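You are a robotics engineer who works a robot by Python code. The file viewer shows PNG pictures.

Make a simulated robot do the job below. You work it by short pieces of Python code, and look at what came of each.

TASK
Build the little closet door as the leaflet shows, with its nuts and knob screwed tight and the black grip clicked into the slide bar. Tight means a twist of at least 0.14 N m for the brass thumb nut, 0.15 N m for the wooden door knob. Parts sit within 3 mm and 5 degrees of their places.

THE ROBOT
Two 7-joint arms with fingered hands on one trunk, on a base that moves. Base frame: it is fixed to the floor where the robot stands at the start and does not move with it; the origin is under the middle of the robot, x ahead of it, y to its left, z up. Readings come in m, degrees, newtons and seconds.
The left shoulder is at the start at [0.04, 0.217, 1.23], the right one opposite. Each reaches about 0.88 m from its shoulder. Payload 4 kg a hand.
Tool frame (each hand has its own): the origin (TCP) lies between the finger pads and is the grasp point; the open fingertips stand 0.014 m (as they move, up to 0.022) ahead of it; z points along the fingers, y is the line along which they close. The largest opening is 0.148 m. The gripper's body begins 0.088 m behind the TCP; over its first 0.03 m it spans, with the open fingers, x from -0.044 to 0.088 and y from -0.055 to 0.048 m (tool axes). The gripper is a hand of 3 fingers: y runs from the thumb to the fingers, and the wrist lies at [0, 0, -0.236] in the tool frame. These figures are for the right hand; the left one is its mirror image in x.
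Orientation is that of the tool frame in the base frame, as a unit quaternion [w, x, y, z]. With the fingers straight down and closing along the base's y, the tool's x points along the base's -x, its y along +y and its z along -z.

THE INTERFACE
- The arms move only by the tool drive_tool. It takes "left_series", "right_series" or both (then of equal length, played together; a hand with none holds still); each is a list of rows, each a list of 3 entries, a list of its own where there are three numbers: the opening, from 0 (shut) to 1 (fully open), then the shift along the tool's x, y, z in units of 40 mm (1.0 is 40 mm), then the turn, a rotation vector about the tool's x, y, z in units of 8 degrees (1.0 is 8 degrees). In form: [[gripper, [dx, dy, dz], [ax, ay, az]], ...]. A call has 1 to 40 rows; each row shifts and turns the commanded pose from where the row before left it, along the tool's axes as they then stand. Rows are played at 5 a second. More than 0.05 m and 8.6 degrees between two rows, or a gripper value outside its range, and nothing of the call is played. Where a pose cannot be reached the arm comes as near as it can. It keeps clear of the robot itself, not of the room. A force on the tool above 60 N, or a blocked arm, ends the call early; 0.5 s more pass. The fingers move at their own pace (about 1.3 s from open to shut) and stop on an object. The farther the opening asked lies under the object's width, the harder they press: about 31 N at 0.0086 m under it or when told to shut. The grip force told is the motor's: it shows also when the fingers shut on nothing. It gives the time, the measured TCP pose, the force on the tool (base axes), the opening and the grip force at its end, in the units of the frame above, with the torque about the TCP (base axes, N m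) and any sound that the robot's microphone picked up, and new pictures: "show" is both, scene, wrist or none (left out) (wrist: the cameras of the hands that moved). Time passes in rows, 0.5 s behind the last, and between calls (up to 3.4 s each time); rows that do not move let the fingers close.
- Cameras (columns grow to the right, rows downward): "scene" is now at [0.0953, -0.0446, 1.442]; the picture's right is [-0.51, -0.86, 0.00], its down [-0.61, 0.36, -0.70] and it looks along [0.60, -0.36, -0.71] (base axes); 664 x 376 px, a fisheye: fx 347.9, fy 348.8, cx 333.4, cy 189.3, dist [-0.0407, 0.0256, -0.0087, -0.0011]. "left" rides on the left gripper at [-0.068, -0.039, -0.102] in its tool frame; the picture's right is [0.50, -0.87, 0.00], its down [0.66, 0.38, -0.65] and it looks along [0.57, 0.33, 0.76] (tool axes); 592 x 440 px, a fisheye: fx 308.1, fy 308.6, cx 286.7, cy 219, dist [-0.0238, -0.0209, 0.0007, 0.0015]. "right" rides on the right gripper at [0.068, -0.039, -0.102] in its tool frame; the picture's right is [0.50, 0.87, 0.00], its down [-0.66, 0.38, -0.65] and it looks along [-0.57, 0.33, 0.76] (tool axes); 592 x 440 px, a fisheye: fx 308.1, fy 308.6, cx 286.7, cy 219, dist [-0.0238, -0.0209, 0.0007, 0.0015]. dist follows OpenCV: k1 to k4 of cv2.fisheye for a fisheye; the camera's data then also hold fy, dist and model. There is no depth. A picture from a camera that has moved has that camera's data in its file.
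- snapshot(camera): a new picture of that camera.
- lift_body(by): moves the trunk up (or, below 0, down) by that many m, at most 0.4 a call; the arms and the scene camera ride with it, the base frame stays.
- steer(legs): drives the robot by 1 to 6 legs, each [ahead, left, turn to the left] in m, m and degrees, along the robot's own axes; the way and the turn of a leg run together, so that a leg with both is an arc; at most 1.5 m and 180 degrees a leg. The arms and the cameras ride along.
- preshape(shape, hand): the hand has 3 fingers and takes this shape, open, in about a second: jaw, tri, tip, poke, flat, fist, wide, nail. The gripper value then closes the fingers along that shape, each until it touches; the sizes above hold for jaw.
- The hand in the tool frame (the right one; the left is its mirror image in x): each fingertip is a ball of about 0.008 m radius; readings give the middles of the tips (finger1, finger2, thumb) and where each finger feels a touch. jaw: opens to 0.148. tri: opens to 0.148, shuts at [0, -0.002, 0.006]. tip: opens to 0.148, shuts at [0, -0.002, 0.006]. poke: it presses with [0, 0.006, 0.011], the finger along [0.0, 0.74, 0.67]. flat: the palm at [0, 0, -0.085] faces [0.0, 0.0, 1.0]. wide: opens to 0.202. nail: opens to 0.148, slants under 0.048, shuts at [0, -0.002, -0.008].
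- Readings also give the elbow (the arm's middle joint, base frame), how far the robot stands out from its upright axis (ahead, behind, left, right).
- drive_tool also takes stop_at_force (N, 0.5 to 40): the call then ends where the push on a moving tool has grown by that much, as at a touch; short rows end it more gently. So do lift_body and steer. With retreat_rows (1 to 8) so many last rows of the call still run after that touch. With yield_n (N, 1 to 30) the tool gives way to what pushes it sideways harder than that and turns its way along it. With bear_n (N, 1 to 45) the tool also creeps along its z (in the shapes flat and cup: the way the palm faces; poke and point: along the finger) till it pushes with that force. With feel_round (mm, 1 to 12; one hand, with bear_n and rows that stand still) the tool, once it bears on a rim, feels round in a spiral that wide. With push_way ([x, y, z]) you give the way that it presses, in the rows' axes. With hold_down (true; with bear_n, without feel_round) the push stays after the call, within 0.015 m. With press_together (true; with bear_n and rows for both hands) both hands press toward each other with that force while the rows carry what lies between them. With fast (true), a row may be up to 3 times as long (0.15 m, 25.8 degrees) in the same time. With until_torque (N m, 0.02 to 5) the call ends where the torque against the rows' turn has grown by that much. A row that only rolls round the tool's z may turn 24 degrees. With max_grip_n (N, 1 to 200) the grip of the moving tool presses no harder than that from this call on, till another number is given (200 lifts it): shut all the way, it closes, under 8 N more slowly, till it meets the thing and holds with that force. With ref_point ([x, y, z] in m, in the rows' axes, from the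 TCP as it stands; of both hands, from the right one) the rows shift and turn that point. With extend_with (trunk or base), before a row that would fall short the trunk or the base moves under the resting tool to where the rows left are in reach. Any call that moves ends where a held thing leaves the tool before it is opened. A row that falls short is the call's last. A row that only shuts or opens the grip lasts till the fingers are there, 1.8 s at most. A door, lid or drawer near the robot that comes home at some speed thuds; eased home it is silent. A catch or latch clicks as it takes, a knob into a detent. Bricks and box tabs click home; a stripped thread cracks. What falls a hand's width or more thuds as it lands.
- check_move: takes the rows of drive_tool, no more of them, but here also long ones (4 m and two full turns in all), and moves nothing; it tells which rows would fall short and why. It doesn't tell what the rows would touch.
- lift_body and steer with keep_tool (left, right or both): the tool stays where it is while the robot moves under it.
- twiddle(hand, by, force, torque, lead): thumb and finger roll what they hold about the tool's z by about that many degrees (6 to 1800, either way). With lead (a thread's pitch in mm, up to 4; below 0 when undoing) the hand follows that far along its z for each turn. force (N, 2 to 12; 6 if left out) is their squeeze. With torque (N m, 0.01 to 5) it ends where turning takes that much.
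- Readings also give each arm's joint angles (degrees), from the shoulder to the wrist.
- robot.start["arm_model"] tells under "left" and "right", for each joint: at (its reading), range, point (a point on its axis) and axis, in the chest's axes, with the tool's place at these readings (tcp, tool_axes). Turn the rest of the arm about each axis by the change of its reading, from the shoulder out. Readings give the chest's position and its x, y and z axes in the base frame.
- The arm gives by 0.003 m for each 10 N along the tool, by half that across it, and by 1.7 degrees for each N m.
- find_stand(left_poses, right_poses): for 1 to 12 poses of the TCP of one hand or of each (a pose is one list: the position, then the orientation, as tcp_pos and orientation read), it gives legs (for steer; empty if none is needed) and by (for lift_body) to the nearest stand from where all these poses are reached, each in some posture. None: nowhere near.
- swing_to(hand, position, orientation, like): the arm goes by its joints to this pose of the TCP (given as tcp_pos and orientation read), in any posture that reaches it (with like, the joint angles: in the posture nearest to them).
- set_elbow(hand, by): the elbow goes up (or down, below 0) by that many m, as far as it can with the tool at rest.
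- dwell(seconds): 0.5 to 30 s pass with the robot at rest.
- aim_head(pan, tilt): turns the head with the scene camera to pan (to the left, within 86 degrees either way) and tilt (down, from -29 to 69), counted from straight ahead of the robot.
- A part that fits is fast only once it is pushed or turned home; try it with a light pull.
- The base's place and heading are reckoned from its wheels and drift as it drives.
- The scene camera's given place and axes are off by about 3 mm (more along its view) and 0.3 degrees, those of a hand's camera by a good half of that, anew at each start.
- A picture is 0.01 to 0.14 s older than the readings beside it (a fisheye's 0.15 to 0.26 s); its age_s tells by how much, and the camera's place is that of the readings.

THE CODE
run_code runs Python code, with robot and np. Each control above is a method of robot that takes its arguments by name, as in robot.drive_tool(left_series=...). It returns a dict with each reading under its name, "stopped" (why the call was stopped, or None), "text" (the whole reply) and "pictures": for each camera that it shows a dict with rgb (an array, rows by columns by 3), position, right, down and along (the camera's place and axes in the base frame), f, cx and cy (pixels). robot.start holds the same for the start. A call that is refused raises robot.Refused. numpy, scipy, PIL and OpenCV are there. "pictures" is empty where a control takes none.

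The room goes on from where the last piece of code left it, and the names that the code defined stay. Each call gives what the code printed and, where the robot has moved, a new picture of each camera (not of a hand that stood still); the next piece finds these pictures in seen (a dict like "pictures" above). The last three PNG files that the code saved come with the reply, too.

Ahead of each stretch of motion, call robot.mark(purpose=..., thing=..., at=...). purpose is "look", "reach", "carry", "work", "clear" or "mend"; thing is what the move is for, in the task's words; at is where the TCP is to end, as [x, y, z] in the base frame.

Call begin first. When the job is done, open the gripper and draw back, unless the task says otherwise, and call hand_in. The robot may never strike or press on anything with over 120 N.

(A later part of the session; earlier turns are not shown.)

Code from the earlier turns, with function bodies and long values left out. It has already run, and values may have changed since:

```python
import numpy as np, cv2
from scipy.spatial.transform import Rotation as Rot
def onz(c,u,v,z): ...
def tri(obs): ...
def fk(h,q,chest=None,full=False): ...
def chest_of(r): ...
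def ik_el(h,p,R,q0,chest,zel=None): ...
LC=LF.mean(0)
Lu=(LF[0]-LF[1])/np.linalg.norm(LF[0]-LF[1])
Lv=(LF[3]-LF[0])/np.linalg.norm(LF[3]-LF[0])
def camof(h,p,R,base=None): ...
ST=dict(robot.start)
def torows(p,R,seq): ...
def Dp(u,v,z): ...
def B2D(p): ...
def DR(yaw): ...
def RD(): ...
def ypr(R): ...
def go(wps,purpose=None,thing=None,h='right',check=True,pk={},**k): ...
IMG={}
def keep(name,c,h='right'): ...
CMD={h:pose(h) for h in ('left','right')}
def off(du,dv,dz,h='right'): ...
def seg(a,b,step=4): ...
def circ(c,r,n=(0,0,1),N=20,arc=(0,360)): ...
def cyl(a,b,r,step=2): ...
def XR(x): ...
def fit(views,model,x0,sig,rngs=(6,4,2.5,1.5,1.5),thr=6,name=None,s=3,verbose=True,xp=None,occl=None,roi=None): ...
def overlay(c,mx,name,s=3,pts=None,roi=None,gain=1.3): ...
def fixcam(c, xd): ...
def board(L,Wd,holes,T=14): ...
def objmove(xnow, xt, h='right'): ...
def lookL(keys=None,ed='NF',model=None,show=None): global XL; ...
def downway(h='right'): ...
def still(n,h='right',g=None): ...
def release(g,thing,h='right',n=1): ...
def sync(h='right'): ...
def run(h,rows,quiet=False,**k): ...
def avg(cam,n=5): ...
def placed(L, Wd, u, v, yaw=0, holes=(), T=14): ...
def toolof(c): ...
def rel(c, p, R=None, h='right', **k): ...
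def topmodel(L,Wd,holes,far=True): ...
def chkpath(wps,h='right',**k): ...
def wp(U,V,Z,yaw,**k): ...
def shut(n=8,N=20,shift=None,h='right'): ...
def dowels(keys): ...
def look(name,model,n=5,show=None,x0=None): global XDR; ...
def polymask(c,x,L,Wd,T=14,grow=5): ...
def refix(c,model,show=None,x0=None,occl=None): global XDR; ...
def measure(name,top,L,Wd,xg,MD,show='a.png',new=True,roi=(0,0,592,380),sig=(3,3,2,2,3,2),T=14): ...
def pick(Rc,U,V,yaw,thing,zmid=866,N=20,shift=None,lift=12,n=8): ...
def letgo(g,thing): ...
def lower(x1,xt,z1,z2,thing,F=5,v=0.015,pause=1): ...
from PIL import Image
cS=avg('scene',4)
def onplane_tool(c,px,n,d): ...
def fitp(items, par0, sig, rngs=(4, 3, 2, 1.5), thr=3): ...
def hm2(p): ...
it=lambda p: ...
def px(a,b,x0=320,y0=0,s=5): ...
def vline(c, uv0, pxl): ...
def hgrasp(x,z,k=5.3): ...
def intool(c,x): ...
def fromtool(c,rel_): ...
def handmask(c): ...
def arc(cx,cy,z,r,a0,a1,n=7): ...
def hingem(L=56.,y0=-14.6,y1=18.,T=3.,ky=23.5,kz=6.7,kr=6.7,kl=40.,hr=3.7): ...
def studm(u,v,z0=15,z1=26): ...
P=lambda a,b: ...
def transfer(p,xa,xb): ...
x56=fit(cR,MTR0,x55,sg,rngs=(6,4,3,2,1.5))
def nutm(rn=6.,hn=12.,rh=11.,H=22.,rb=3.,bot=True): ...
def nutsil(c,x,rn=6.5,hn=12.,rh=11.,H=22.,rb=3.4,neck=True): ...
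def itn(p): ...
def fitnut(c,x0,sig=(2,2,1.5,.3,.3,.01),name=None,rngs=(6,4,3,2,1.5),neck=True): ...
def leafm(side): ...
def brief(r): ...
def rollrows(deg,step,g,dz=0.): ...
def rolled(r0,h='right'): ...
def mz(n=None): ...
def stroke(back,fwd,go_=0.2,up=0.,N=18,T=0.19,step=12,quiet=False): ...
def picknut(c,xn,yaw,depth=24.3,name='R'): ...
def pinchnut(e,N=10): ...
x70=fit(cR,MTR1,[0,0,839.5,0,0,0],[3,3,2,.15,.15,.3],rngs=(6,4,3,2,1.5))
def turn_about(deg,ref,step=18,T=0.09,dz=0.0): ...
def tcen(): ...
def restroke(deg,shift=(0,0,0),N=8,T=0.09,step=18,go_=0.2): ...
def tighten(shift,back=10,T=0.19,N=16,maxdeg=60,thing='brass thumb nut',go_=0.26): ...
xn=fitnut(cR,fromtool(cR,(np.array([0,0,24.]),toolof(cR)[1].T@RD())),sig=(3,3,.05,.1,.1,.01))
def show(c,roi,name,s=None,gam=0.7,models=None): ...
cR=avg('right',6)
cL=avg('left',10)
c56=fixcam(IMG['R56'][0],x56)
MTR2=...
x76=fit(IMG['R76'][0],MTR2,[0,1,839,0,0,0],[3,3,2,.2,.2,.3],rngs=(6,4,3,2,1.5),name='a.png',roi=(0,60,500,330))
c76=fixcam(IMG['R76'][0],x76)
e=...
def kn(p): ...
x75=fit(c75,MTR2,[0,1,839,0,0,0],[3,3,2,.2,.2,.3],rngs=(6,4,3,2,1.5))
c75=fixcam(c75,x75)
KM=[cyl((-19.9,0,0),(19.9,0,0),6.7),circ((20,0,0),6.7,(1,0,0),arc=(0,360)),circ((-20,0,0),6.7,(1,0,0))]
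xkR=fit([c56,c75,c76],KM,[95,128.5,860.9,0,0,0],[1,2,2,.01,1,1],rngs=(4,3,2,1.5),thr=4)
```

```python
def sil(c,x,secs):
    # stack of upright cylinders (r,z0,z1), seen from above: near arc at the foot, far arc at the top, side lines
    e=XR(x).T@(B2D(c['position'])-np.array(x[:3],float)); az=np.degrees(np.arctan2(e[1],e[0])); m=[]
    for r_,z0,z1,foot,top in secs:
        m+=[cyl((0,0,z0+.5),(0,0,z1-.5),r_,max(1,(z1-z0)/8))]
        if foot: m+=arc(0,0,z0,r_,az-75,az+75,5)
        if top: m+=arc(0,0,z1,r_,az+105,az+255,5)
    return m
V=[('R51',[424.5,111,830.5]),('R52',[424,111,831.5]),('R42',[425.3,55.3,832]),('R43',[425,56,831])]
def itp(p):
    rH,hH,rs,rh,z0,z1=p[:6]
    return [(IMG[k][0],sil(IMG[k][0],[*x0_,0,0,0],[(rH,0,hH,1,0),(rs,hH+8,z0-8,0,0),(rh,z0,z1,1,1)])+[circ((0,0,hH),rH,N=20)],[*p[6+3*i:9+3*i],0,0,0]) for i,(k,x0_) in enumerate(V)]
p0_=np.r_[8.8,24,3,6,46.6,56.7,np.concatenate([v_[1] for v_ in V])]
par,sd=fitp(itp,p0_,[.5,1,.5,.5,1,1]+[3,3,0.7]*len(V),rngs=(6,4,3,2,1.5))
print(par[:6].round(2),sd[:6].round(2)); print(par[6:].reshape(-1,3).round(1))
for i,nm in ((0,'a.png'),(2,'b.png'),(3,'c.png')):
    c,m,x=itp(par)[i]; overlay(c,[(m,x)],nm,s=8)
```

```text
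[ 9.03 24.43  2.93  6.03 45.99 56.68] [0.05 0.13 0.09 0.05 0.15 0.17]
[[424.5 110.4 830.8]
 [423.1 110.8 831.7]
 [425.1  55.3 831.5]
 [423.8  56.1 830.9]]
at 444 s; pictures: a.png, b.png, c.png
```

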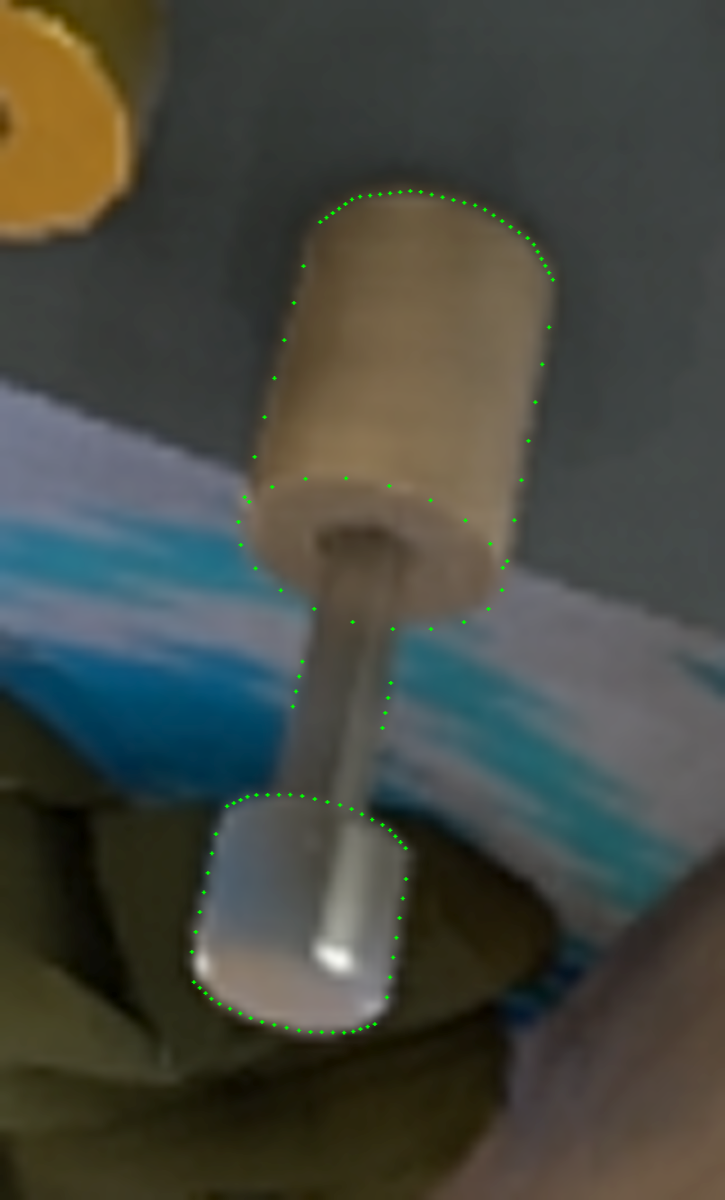

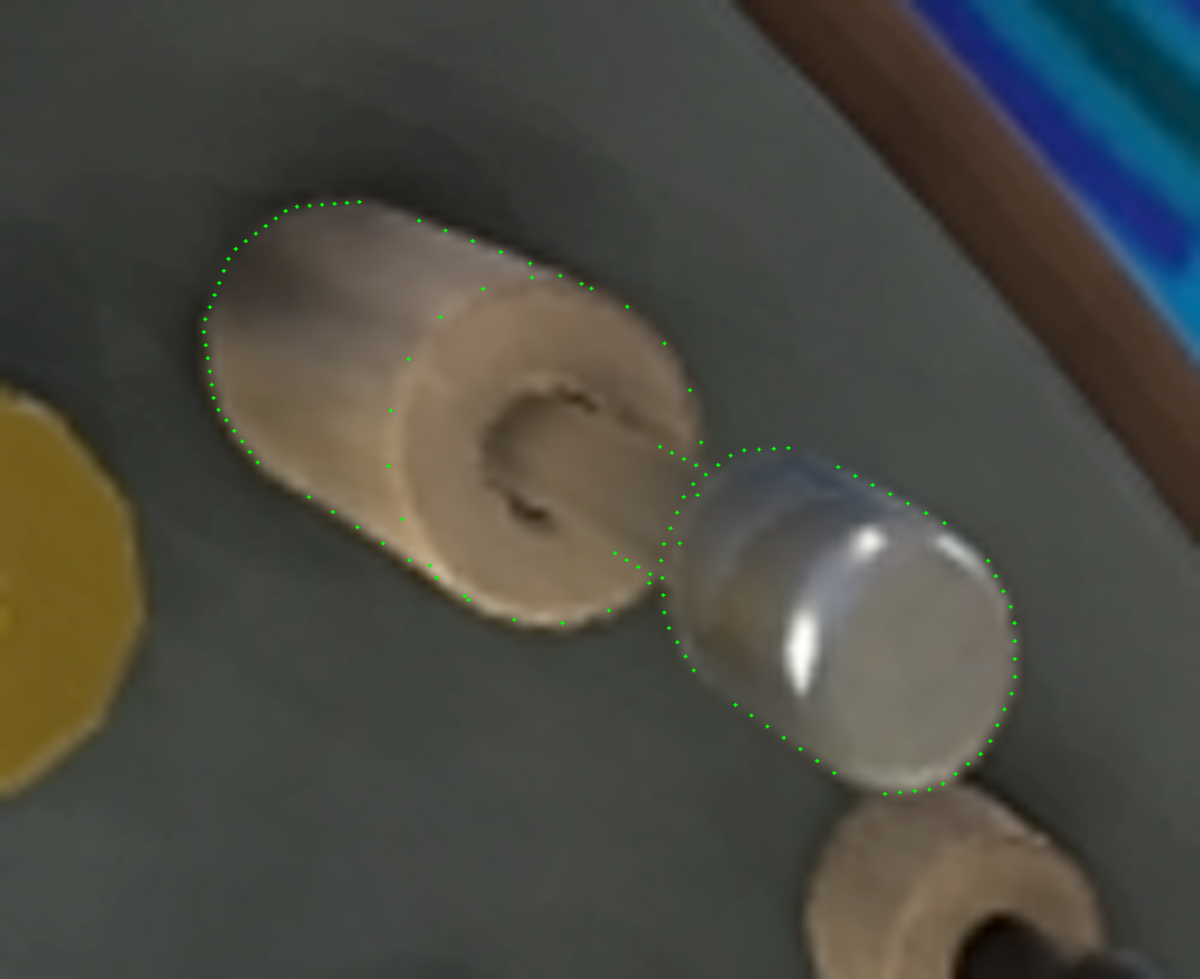

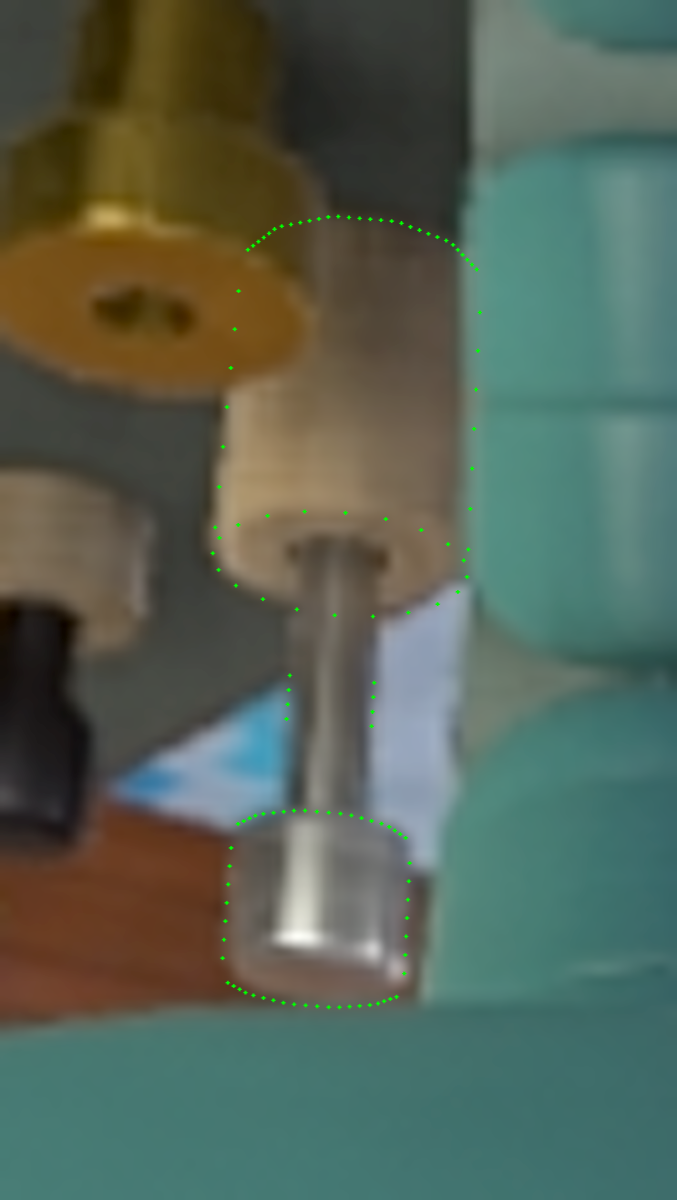

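```python
def Rpin(a,y,th=45.):
    a=np.array(a,float); a/=np.linalg.norm(a); y=np.array(y,float); y-=a*(y@a); y/=np.linalg.norm(y); n=np.cross(y,a); s,c_=np.sin(np.radians(th)),np.cos(np.radians(th))
    return RD()@np.c_[s*a+c_*n,y,c_*a-s*n]
def athead(U,V,Z,R,h_=(0,0,6),**k): return dict(p=Dp(U,V,Z)-R@np.array(h_)/1000,R=R,**k)
def Rpick(beta,th=45.): return Rpin((0,0,-1),(np.cos(np.radians(beta)),np.sin(np.radians(beta)),0),th)
def Rins(de=22.,th=45.): return Rpin((-1,0,0),(0,np.cos(np.radians(de)),-np.sin(np.radians(de))),th)
def simq(wps,q=None,n=8,h='right',start=None):
    from scipy.spatial.transform import Slerp
    q=np.array(ST[h+'_joint angles'] if q is None else q); p,R=CMD[h] if start is None else start; ch=chest_of(ST)
    for w_ in wps:
        sl=Slerp([0,1],Rot.from_matrix([R,w_['R']]))
        for t in np.linspace(0,1,n+1)[1:]: q,e1_,e2_=ik_el(h,p+(w_['p']-p)*t,sl(t).as_matrix(),q,ch)
        p,R=w_['p'],w_['R']; pts=fk(h,q,ch,True)[2]
        print('  ',B2D(p).round(),q.round().astype(int).tolist(),'err %.1f %.1f'%(e1_*1000,e2_),'elbow',B2D(pts[3]).round(),'wrist',B2D(pts[5]).round())
    return q
for beta in (90,50,20,130):
    print('beta',beta)
    L_=[wp(150,110,920,150),athead(405,110,915,Rpick(beta)),athead(424,110.6,883,Rpick(beta)),athead(424,110.6,940,Rpick(beta)),athead(200,135,920,Rins()),athead(170,128.5,861,Rins()),athead(135,128.5,861,Rins()),athead(0,135,900,Rins()),athead(-55,128.5,861,Rins())]
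    simq(L_); chkpath(L_)
```

```text
beta 90
   [150. 110. 920.] [119, 64, -145, 109, -106, 70, -6] err 0.0 0.0 elbow [ 372.   12. 1295.] wrist [ 150.  110. 1156.]
   [401. 110. 919.] [111, 75, -145, 106, -153, 119, -152] err 0.0 0.0 elbow [ 425.  -16. 1246.] wrist [ 234.  110. 1086.]
   [420. 111. 887.] [105, 75, -145, 102, -151, 111, -147] err 0.0 0.0 elbow [ 425.  -15. 1235.] wrist [ 253.  111. 1054.]
   [420. 111. 944.] [117, 81, -145, 107, -161, 128, -162] err 0.0 0.0 elbow [ 450.  -37. 1244.] wrist [ 253.  111. 1111.]
   [204. 137. 924.] [1, 72, -3, 83, -90, 93, -170] err 11.5 6.5 elbow [ 469.  -80. 1119.] wrist [ 357.  174. 1093.]
   [174. 130. 865.] [8, 68, -15, 81, -90, 85, -170] err 10.1 6.0 elbow [ 450.  -75. 1091.] wrist [ 328.  170. 1035.]
   [139. 130. 865.] [16, 66, -22, 80, -90, 85, -170] err 5.8 3.4 elbow [ 431.  -61. 1082.] wrist [ 299.  180. 1028.]
   [  4. 137. 904.] [83, 62, -113, 80, -43, 56, -170] err 0.0 0.0 elbow [ 346.   29. 1194.] wrist [ 171.  199. 1059.]
   [-51. 130. 865.] [78, 54, -113, 75, -38, 49, -170] err 0.0 0.0 elbow [ 297.   42. 1171.] wrist [ 116.  192. 1020.]
right hand would fall short: row 5, 6, 7 (row 5: joint 7 at its end (1 is at the shoulder); short by 0.058 m and 26.0 degrees; another posture of the arm reaches the last pose; with extend_with the robot looks for a place from which the rows are in reach)
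beta 50
   [150. 110. 920.] [119, 64, -145, 109, -106, 70, -6] err 0.0 0.0 elbow [ 372.   12. 1295.] wrist [ 150.  110. 1156.]
   [402. 113. 919.] [104, 66, -145, 75, -121, 118, -143] err 0.0 0.0 elbow [ 376.   16. 1248.] wrist [ 274.  220. 1086.]
   [421. 113. 887.] [98, 65, -145, 70, -116, 111, -142] err 0.0 0.0 elbow [ 371.   19. 1231.] wrist [ 293.  220. 1054.]
   [421. 113. 944.] [109, 70, -145, 75, -128, 125, -149] err 0.0 0.0 elbow [ 395.    4. 1255.] wrist [ 293.  220. 1111.]
   [204. 137. 924.] [1, 72, -3, 83, -90, 93, -170] err 11.5 6.5 elbow [ 469.  -80. 1119.] wrist [ 357.  174. 1093.]
   [174. 130. 865.] [8, 68, -15, 81, -90, 85, -170] err 10.1 6.0 elbow [ 450.  -75. 1091.] wrist [ 328.  170. 1035.]
   [139. 130. 865.] [16, 66, -22, 80, -90, 85, -170] err 5.8 3.4 elbow [ 431.  -61. 1082.] wrist [ 299.  180. 1028.]
   [  4. 137. 904.] [83, 62, -113, 80, -43, 56, -170] err 0.0 0.0 elbow [ 346.   29. 1194.] wrist [ 171.  199. 1059.]
   [-51. 130. 865.] [78, 54, -113, 75, -38, 49, -170] err 0.0 0.0 elbow [ 297.   42. 1171.] wrist [ 116.  192. 1020.]
right hand would fall short: row 5, 6, 7 (row 5: joint 7 at its end (1 is at the shoulder); short by 0.039 m and 16.0 degrees; another posture of the arm reaches the last pose; with extend_with the robot looks for a place from which the rows are in reach)
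beta 20
   [150. 110. 920.] [119, 64, -145, 109, -106, 70, -6] err 0.0 0.0 elbow [ 372.   12. 1295.] wrist [ 150.  110. 1156.]
   [404. 114. 919.] [95, 62, -145, 48, -103, 126, -145] err 0.0 0.0 elbow [ 354.   27. 1222.] wrist [ 346.  271. 1086.]
   [423. 115. 887.] [86, 60, -145, 40, -96, 121, -149] err 0.0 0.0 elbow [ 343.   30. 1193.] wrist [ 365.  271. 1054.]
   [423. 115. 944.] [99, 65, -145, 48, -110, 131, -150] err 0.0 0.0 elbow [ 369.   20. 1233.] wrist [ 365.  271. 1111.]
   [204. 137. 924.] [1, 72, -3, 83, -90, 93, -170] err 11.5 6.5 elbow [ 469.  -80. 1119.] wrist [ 357.  174. 1093.]
   [174. 130. 865.] [8, 68, -15, 81, -90, 85, -170] err 10.1 6.0 elbow [ 450.  -75. 1091.] wrist [ 328.  170. 1035.]
   [139. 130. 865.] [16, 66, -22, 80, -90, 85, -170] err 5.8 3.4 elbow [ 431.  -61. 1082.] wrist [ 299.  180. 1028.]
   [  4. 137. 904.] [83, 62, -113, 80, -43, 56, -170] err 0.0 0.0 elbow [ 346.   29. 1194.] wrist [ 171.  199. 1059.]
   [-51. 130. 865.] [78, 54, -113, 75, -38, 49, -170] err 0.0 0.0 elbow [ 297.   42. 1171.] wrist [ 116.  192. 1020.]
right hand would fall short: row 5, 6, 7 (row 5: joint 7 at its end (1 is at the shoulder); short by 0.034 m and 15.0 degrees; another posture of the arm reaches the last pose; with extend_with the robot looks for a place from which the rows are in reach)
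beta 130
   [150. 110. 920.] [119, 64, -145, 109, -106, 70, -6] err 0.0 0.0 elbow [ 372.   12. 1295.] wrist [ 150.  110. 1156.]
   [402. 107. 919.] [112, 82, -145, 115, -162, 108, -170] err 34.9 13.0 elbow [ 455.  -41. 1233.] wrist [ 246.   68. 1083.]
   [421. 108. 887.] [108, 85, -145, 111, -162, 99, -170] err 27.9 12.6 elbow [ 469.  -55. 1222.] wrist [ 279.   67. 1058.]
   [421. 108. 944.] [113, 81, -145, 113, -162, 111, -170] err 53.2 15.2 elbow [ 453.  -39. 1236.] wrist [ 246.   78. 1090.]
   [204. 137. 924.] [-64, 93, 39, 89, -59, 66, -170] err 17.3 10.1 elbow [ 475.  -62. 1226.] wrist [ 350.  159. 1110.]
   [174. 130. 865.] [-64, 100, 26, 93, -47, 48, -170] err 26.6 12.8 elbow [ 449.  -36. 1240.] wrist [ 317.  141. 1069.]
   [139. 130. 865.] [-64, 105, 24, 95, -40, 42, -170] err 28.7 12.3 elbow [ 426.  -17. 1253.] wrist [ 286.  142. 1071.]
   [  4. 137. 904.] [-64, 126, 22, 96, -17, 33, -170] err 29.9 10.6 elbow [ 318.   33. 1303.] wrist [ 159.  157. 1110.]
   [-51. 130. 865.] [-64, 138, 18, 98, -3, 22, -170] err 57.2 15.5 elbow [ 249.   44. 1326.] wrist [  98.  136. 1109.]
right hand would fall short: row 2, 3, 4, 5, 6, 7, 8, 9 (row 2: joint 3, 5 at its end (1 is at the shoulder); short by 0.05 m and 32.0 degrees; another posture of the arm reaches the last pose; with extend_with the robot looks for a place from which the rows are in reach)
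at 444 s; pictures: scene
```

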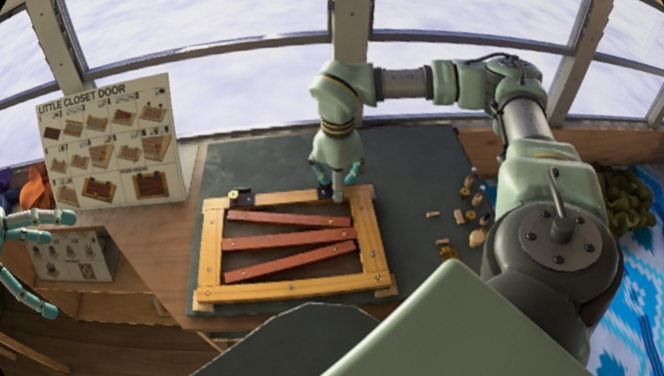

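```python
RZ120=Rot.from_euler('z',120,degrees=True).as_matrix()
for beta in (90,70,110):
    print('beta',beta)
    Rp=Rpick(beta)@RZ120; Ri=Rins()@RZ120
    L_=[wp(150,110,920,150),athead(405,110,915,Rp),athead(424,110.6,883,Rp),athead(424,110.6,940,Rp),athead(200,135,920,Ri),athead(170,128.5,861,Ri),athead(135,128.5,861,Ri),athead(0,135,900,Ri),athead(-55,128.5,861,Ri)]
    chkpath(L_)
    if beta==90: simq(L_)
for nm,w_ in (('pick',L_[2]),('ins',L_[5])): print(nm,'cam',B2D(camof('right',w_['p'],w_['R'])['position']))
print(B2D(cS['position']),B2D(cL['position']))
```

```text
beta 90
every row is in reach
   [150. 110. 920.] [119, 64, -145, 109, -106, 70, -6] err 0.0 0.0 elbow [ 372.   12. 1295.] wrist [ 150.  110. 1156.]
   [401. 110. 919.] [111, 75, -145, 106, -153, 119, -32] err 0.0 0.0 elbow [ 425.  -16. 1246.] wrist [ 234.  110. 1086.]
   [420. 111. 887.] [105, 75, -145, 102, -151, 111, -27] err 0.0 0.0 elbow [ 424.  -15. 1235.] wrist [ 253.  111. 1054.]
   [420. 111. 944.] [117, 81, -145, 107, -161, 128, -42] err 0.0 0.0 elbow [ 450.  -36. 1244.] wrist [ 253.  111. 1111.]
   [204. 137. 924.] [106, 78, -145, 73, -39, 77, -79] err 0.0 0.0 elbow [ 436.  -24. 1234.] wrist [ 371.  199. 1079.]
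   [174. 130. 865.] [94, 70, -145, 72, -24, 69, -87] err 0.0 0.0 elbow [ 400.    2. 1215.] wrist [ 341.  193. 1020.]
   [139. 130. 865.] [94, 68, -145, 74, -21, 64, -83] err 0.0 0.0 elbow [ 384.   12. 1218.] wrist [ 306.  193. 1020.]
   [  4. 137. 904.] [100, 55, -145, 80, -13, 51, -69] err 0.0 0.0 elbow [ 309.   44. 1245.] wrist [ 171.  199. 1059.]
   [-51. 130. 865.] [93, 46, -145, 75, -1, 47, -74] err 0.0 0.0 elbow [ 252.   56. 1222.] wrist [ 116.  193. 1020.]
beta 70
every row is in reach
beta 110
right hand would fall short: row 2, 3, 4, 5 (row 2: joint 3, 5 at its end (1 is at the shoulder); short by 0.024 m and 5.0 degrees; another posture of the arm reaches the last pose; with extend_with the robot looks for a place from which the rows are in reach)
pick cam [327.917  160.0861 960.4343]
ins cam [247.4343 229.5674 899.2909]
[  46.1169 -364.6361 1438.2   ] [-460.3348 -201.5137 1115.6   ]
at 444 s; pictures: scene
```

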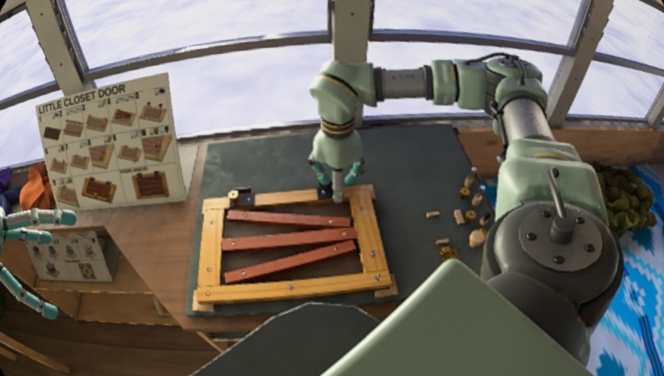

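```python
Rp=Rpick(78)@RZ120; Ri=Rins()@RZ120
def backz(w_,d,**k): return dict(p=w_['p']-w_['R'][:,2]*d/1000,R=w_['R'],**k)
wg=athead(424,110.6,882.8,Rp)
r=go([dict(p=off(0,0,32),v=0.1),backz(wg,55,g=0.22),backz(wg,28,v=0.07)],'reach','hinge pin',pk=dict(v=0.2,blend=0.012,still=3))
cR=keep('R77',avg('right',8))
PS=[(9.03,0,24.4,1,0),(2.95,32,38,0,0),(6.03,46,56.7,1,1)]
def fitstand(c,x0,name=None,sig=(3,3,1,.1,.1,.01),secs=PS,rngs=(8,6,4,3,2,1.5)):
    x0=np.array(x0,float); m=sil(c,x0,secs)+[circ((0,0,secs[0][2]),secs[0][0],N=20)]
    x=fit(c,m,x0,sig,rngs=rngs,thr=4)
    if name: overlay(c,[(m,x)],name,s=8)
    return x
xp1=fitstand(cR,[424,110.6,831.3,0,0,0],'a.png')
print('head in tool',intool(cR,xp1+[0,0,51.5,0,0,0])[0])
```

```text
right t=447.3 D=[398.1 115.8 905.7] yaw=142.11 lean=[39.58 -8.41] gap=32.0 gf=0.0 Fuvz=[-0.1  0.7  0.3] Muvz=[-0.01  0.04 -0.01] q=[90, 76, -120, 96, -156, 130, -36] elz=1.21
   tips [[20.8, 11.3, 6.6], [-21.2, 11.2, 5.6], [0.7, -23.7, 6.3]]
  | right_mean force: [-0.03, 0.09, -0.05]
fit [423.66 111.63 831.51   0.01   0.02   0.  ] sd [0.31 0.37 0.56 0.1  0.1  0.01] n 76 med 0.18
head in tool [ 3.1694  1.6483 34.4824]
at 447 s; pictures: scene, right, a.png
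```

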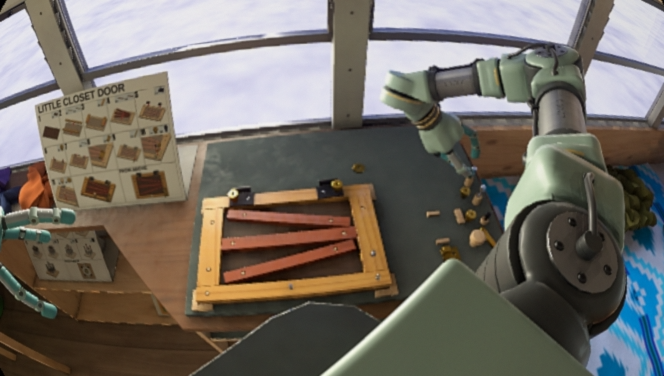

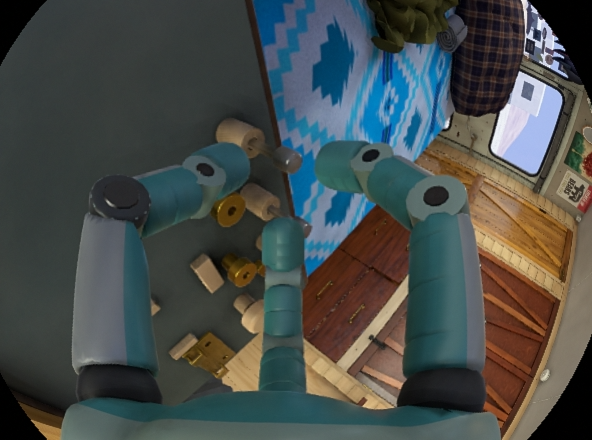

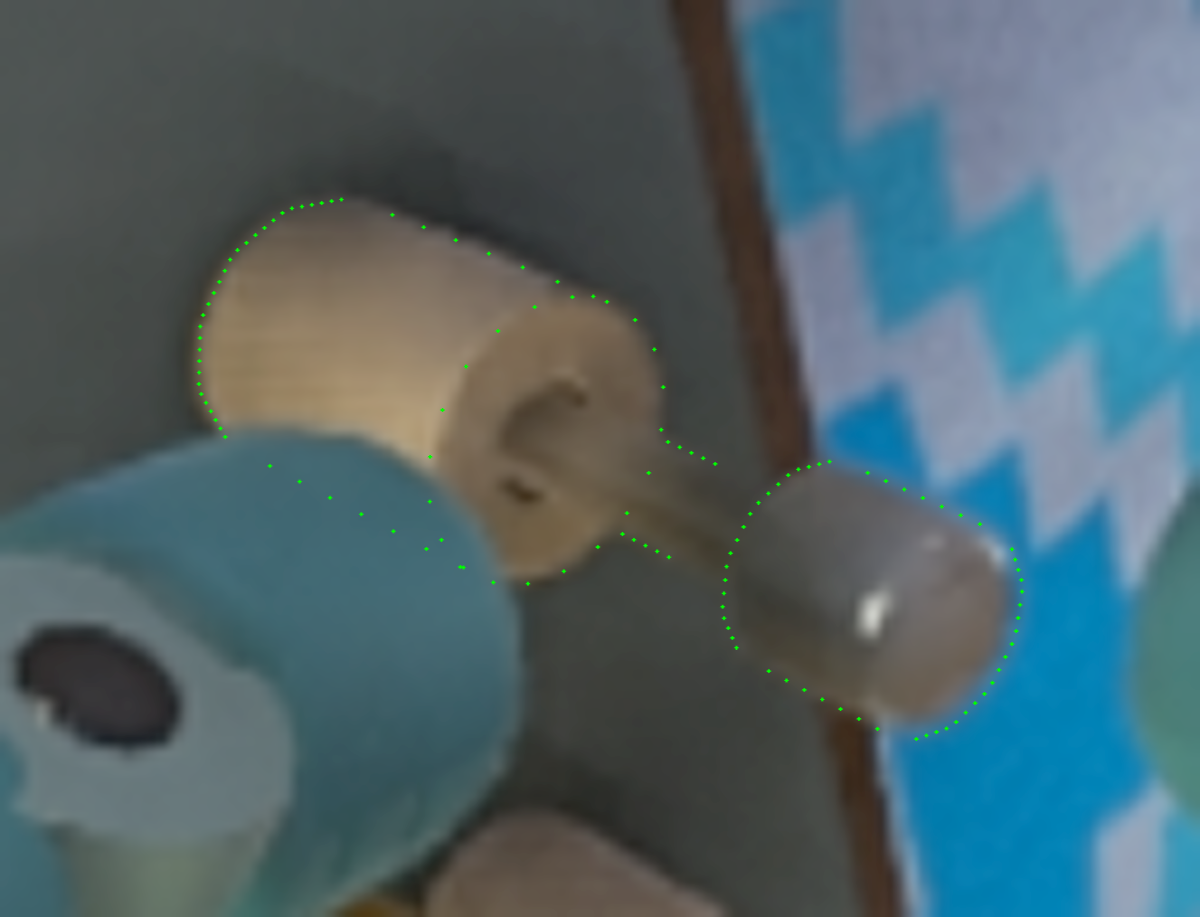

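```python
def RZ(a): return Rot.from_euler('z',a,degrees=True).as_matrix()
def chk(wps,h='right'):
    p,R=CMD[h]; rows=torows(p,R,[(w_['p'],w_['R'],0.4) for w_ in wps]); return robot.check_move(**{h+'_series':rows})['text'].split('\n')[0][:150]
for roll,de,th in ((15,10,45),(20,6,45),(25,0,45),(30,-8,45),(10,15,55),(20,8,55),(30,0,55),(15,10,35)):
    Rp_=Rpick(70,th)@RZ(roll); Ri_=Rins(de,th)@RZ(roll)
    L_=[backz(athead(424,110.6,883,Rp_),28),athead(424,110.6,883,Rp_),athead(424,110.6,930,Rp_),athead(200,135,900,Ri_),athead(172,128.5,861,Ri_),athead(135,128.5,861,Ri_),athead(0,135,900,Ri_),athead(-55,128.5,861,Ri_)]
    print(roll,de,th,chk(L_))
```

```text
15 10 45 right hand would fall short: row 4 (row 4: joint 7 at its end (1 is at the shoulder); short by 0.006 m and 3.0 degrees; another posture of the arm rea
20 6 45 every row is in reach
25 0 45 every row is in reach
30 -8 45 every row is in reach
10 15 55 every row is in reach
20 8 55 every row is in reach
30 0 55 every row is in reach
15 10 35 right hand would fall short: row 4, 5, 6 (row 4: joint 7 at its end (1 is at the shoulder); short by 0.033 m and 13.0 degrees; another posture of the
at 447 s; pictures: scene
```

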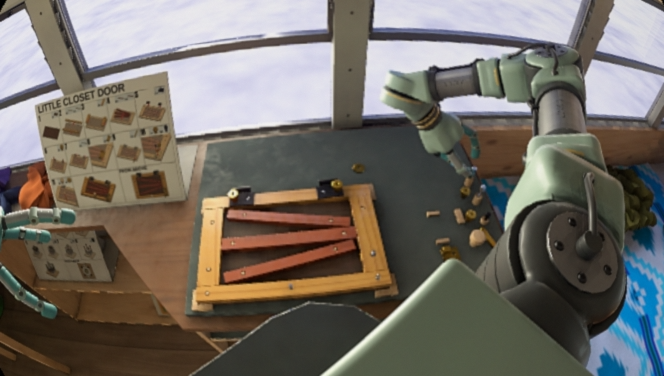

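```python
TH,ROLL,DE=52.,16.,8.
Rp=Rpick(70,TH)@RZ(ROLL); Ri=Rins(DE,TH)@RZ(ROLL); HOFF=(0,0,7.2)
for dd in (-4,0,5):
    Ri_=Rins(DE+dd,TH)@RZ(ROLL)
    print(chk([backz(athead(424,110.6,883,Rp),28),athead(424,110.6,883,Rp),athead(424,110.6,930,Rp),athead(195,133,895,Ri_),athead(175,128.5,861,Ri_),athead(125,128.5,861,Ri_),athead(0,135,900,Ri_),athead(-65,128.5,861,Ri_)]))
hd=xp1[:3]+[0,0,51.5]
wg=athead(*hd,Rp,HOFF); wa=backz(wg,20)
w1=rel(cR,wa['p'],wa['R'])
r=go([w1],'reach','hinge pin',pk=dict(still=3))
cR=keep('R78',avg('right',8))
xp1=fitstand(cR,xp1,'a.png')
print('head in tool',intool(cR,xp1+[0,0,51.5,0,0,0])[0])
```

```text
every row is in reach
every row is in reach
every row is in reach
right t=450.9 D=[405.5 120.4 901.8] yaw=-125.84 lean=[ 42.59 -15.56] gap=32.0 gf=0.1 Fuvz=[-0.   0.1 -0.1] Muvz=[-0.03  0.02 -0.01] q=[95, 67, -134, 85, -143, 125, -134] elz=1.22
   tips [[20.8, 11.3, 6.6], [-21.2, 11.2, 5.6], [0.7, -23.7, 6.3]]
  | right_mean force: [-0.11, -0.2, 0.26]
fit [423.18 112.32 831.85  -0.01  -0.     0.  ] sd [0.25 0.09 0.1  0.08 0.1  0.01] n 114 med 0.19
head in tool [ 3.0615 -3.4023 27.1586]
at 451 s; pictures: scene, right, a.png
```

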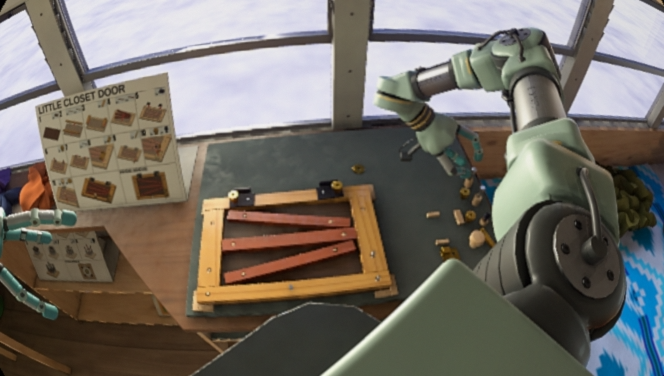

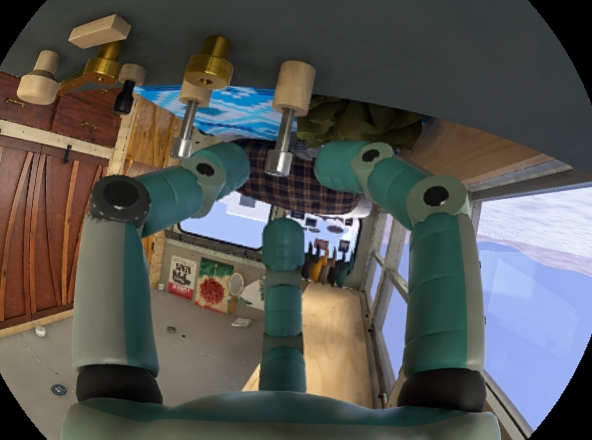

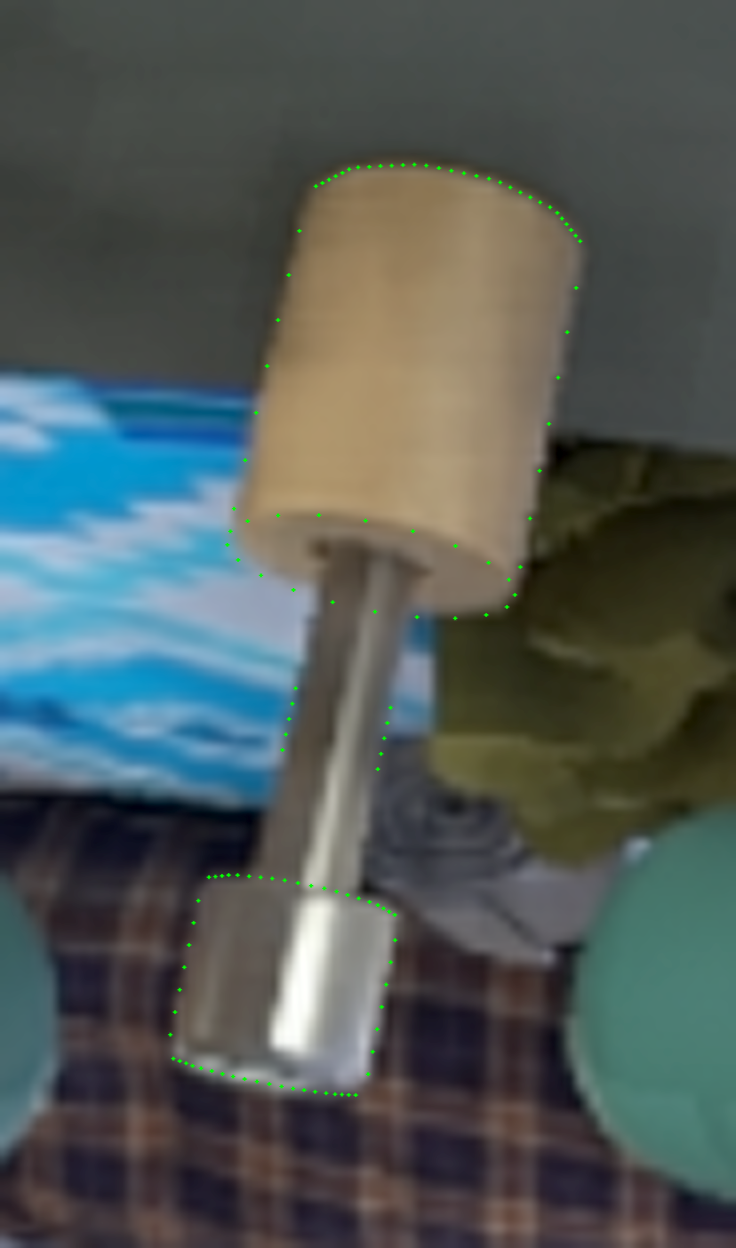

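```python
hd=xp1[:3]+[0,0,51.4]
wg=athead(*hd,Rp,HOFF); wa=backz(wg,8)
r=go([rel(cR,wa['p'],wa['R'],v=0.04),rel(cR,wg['p'],wg['R'],v=0.025)],'reach','hinge pin',pk=dict(blend=0.003,still=3))
cR=keep('R79',avg('right',8))
xp1=fitstand(cR,xp1,'a.png')
print('head in tool',intool(cR,xp1+[0,0,51.4,0,0,0])[0])
```

```text
right t=452.8 D=[418.4 114.2 886.5] yaw=-126.56 lean=[ 42.44 -15.23] gap=32.0 gf=0.1 Fuvz=[ 0.4 -0.4 -0.4] Muvz=[ 0.01 -0.02 -0.01] q=[92, 68, -134, 85, -143, 122, -131] elz=1.22
   tips [[20.8, 11.3, 6.6], [-21.2, 11.2, 5.6], [0.7, -23.7, 6.3]]
  | right_mean force: [0.02, 0.28, -0.18]
fit [424.22 110.44 831.05   0.    -0.01   0.  ] sd [0.2  0.08 0.06 0.08 0.1  0.01] n 115 med 0.17
head in tool [-0.5888 -0.7635  7.2806]
at 453 s; pictures: scene, right, a.png
```

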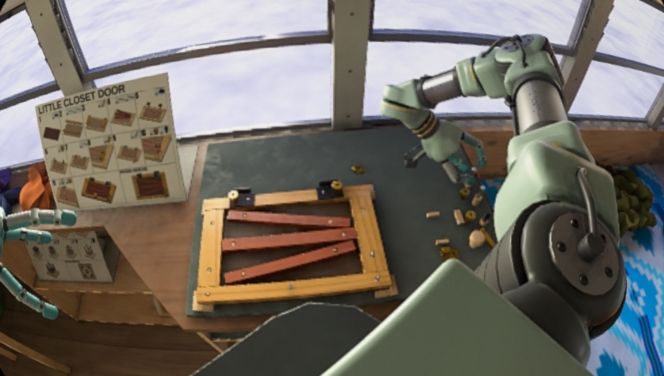

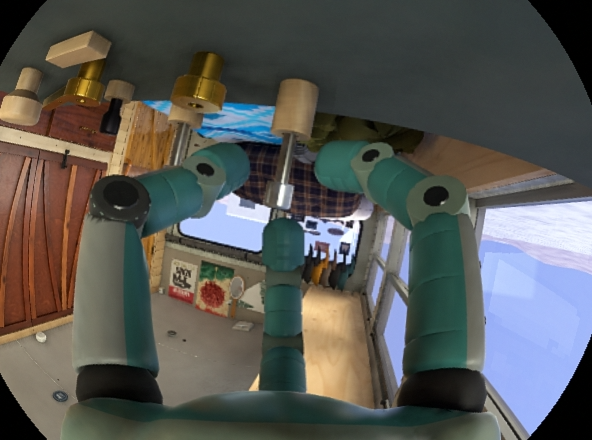

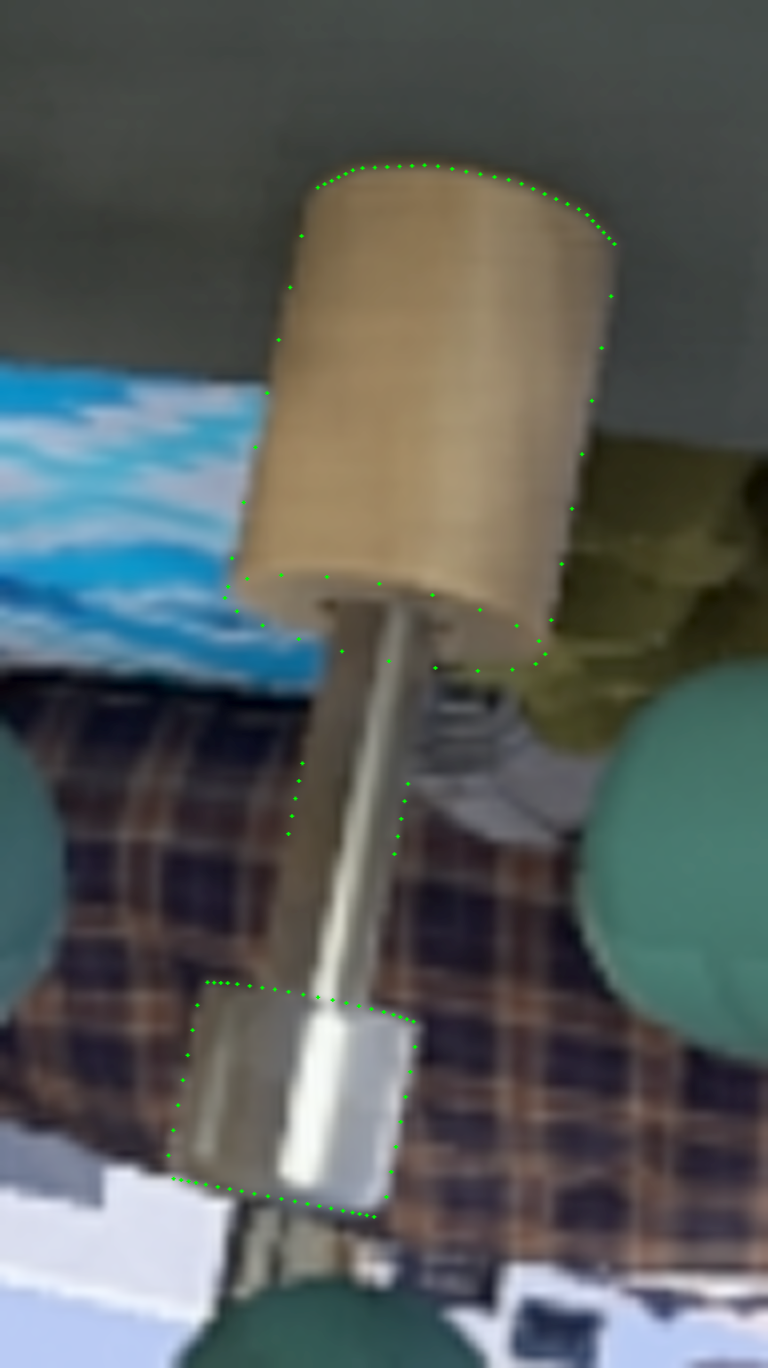

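```python
r=run('right',still(4,g=0.0),max_grip_n=8)
cR=keep('R80',avg('right',8))
overlay(cR,[(sil(cR,xp1,PS),xp1)],'a.png',roi=(220,60,350,260))
```

```text
right t=454.4 D=[418.3 113.9 886.8] yaw=-126.56 lean=[ 42.44 -15.23] gap=7.9 gf=6.3 Fuvz=[ 0.8 -0.5  0.6] Muvz=[ 0.   -0.01  0.01] q=[92, 68, -134, 85, -143, 122, -131] elz=1.22
   tips [[10.7, 5.3, 5.9], [-10.9, 6.9, 7.1], [0.3, -12.8, 6.7]]
  | right_mean force: [-0.07, 0.03, 0.19]
  | right_touch: [[0.0055, 0.0032, 0.0072], [-0.0069, 0.0027, 0.0059], [0.0016, -0.0082, 0.0069]]
at 454 s; pictures: scene, right, a.png
```

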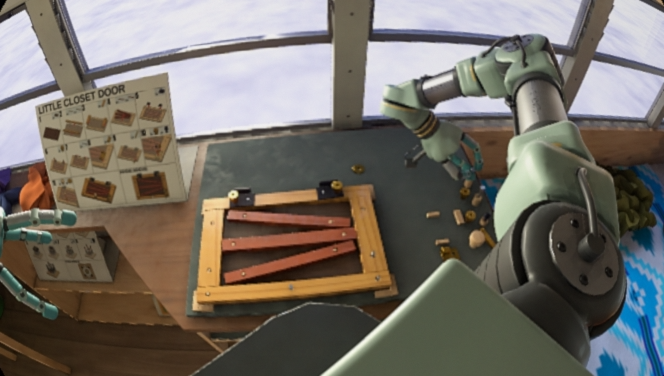

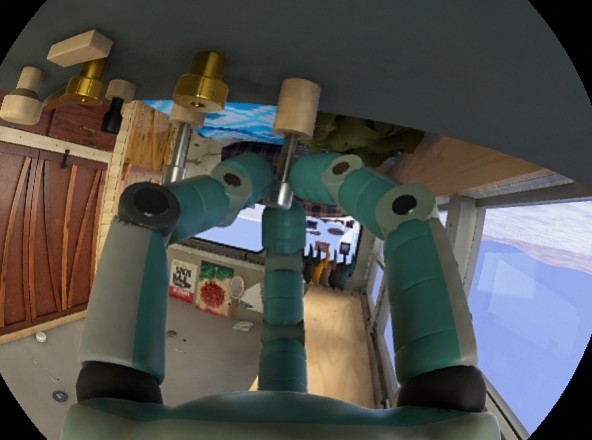

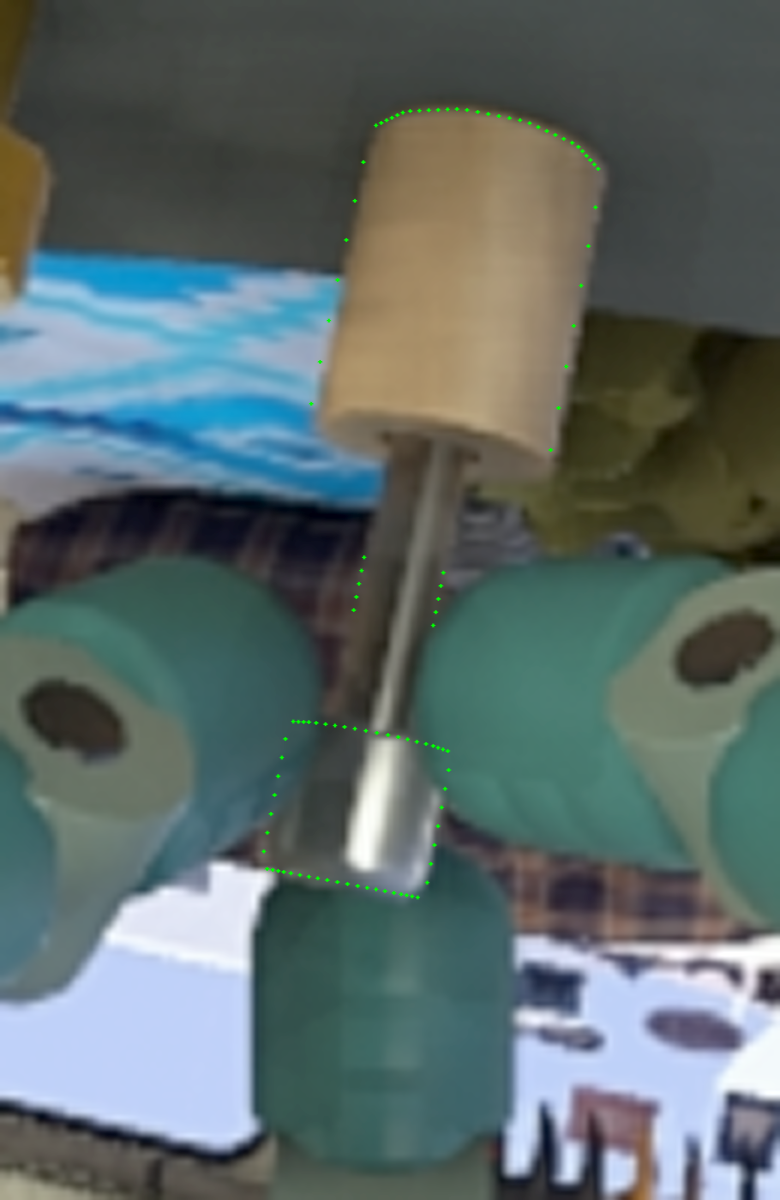

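```python
RELP0=intool(cR,xp1+[0,0,51.4,0,0,0])
r=go([dict(p=off(0,0,27),v=0.025),dict(p=off(0,0,36),v=0.04)],'carry','hinge pin',pk=dict(blend=0.002,still=2))
cR=keep('R81',avg('right',8))
def pinm(L=45.5,tipc=2.5):
    return [cyl((0,0,-5.4-L+tipc),(0,0,-12),2.95,1.5),cyl((0,0,-4),(0,0,4.5),6.03,1),circ((0,0,5.3),5.6,N=16)]
xq=fromtool(cR,RELP0)
overlay(cR,[(pinm(),xq)],'a.png',roi=(230,20,350,230))
```

```text
right t=456.5 D=[417.4 115.3 921.1] yaw=-126.56 lean=[ 42.44 -15.23] gap=9.4 gf=5.6 Fuvz=[-0.9  0.1 -1. ] Muvz=[ 0.05 -0.01  0.  ] q=[101, 70, -138, 89, -146, 128, -136] elz=1.24
   tips [[10.7, 5.3, 5.9], [-10.9, 5.5, 5.1], [0.3, -12.8, 6.7]]
  | right_mean force: [0.06, -0.17, 0.07]
  | right_touch: [[0.0064, 0.0021, 0.0069], [-0.0074, 0.0024, 0.0035], [0.0006, -0.008, 0.0054]]
at 457 s; pictures: scene, right, a.png
```

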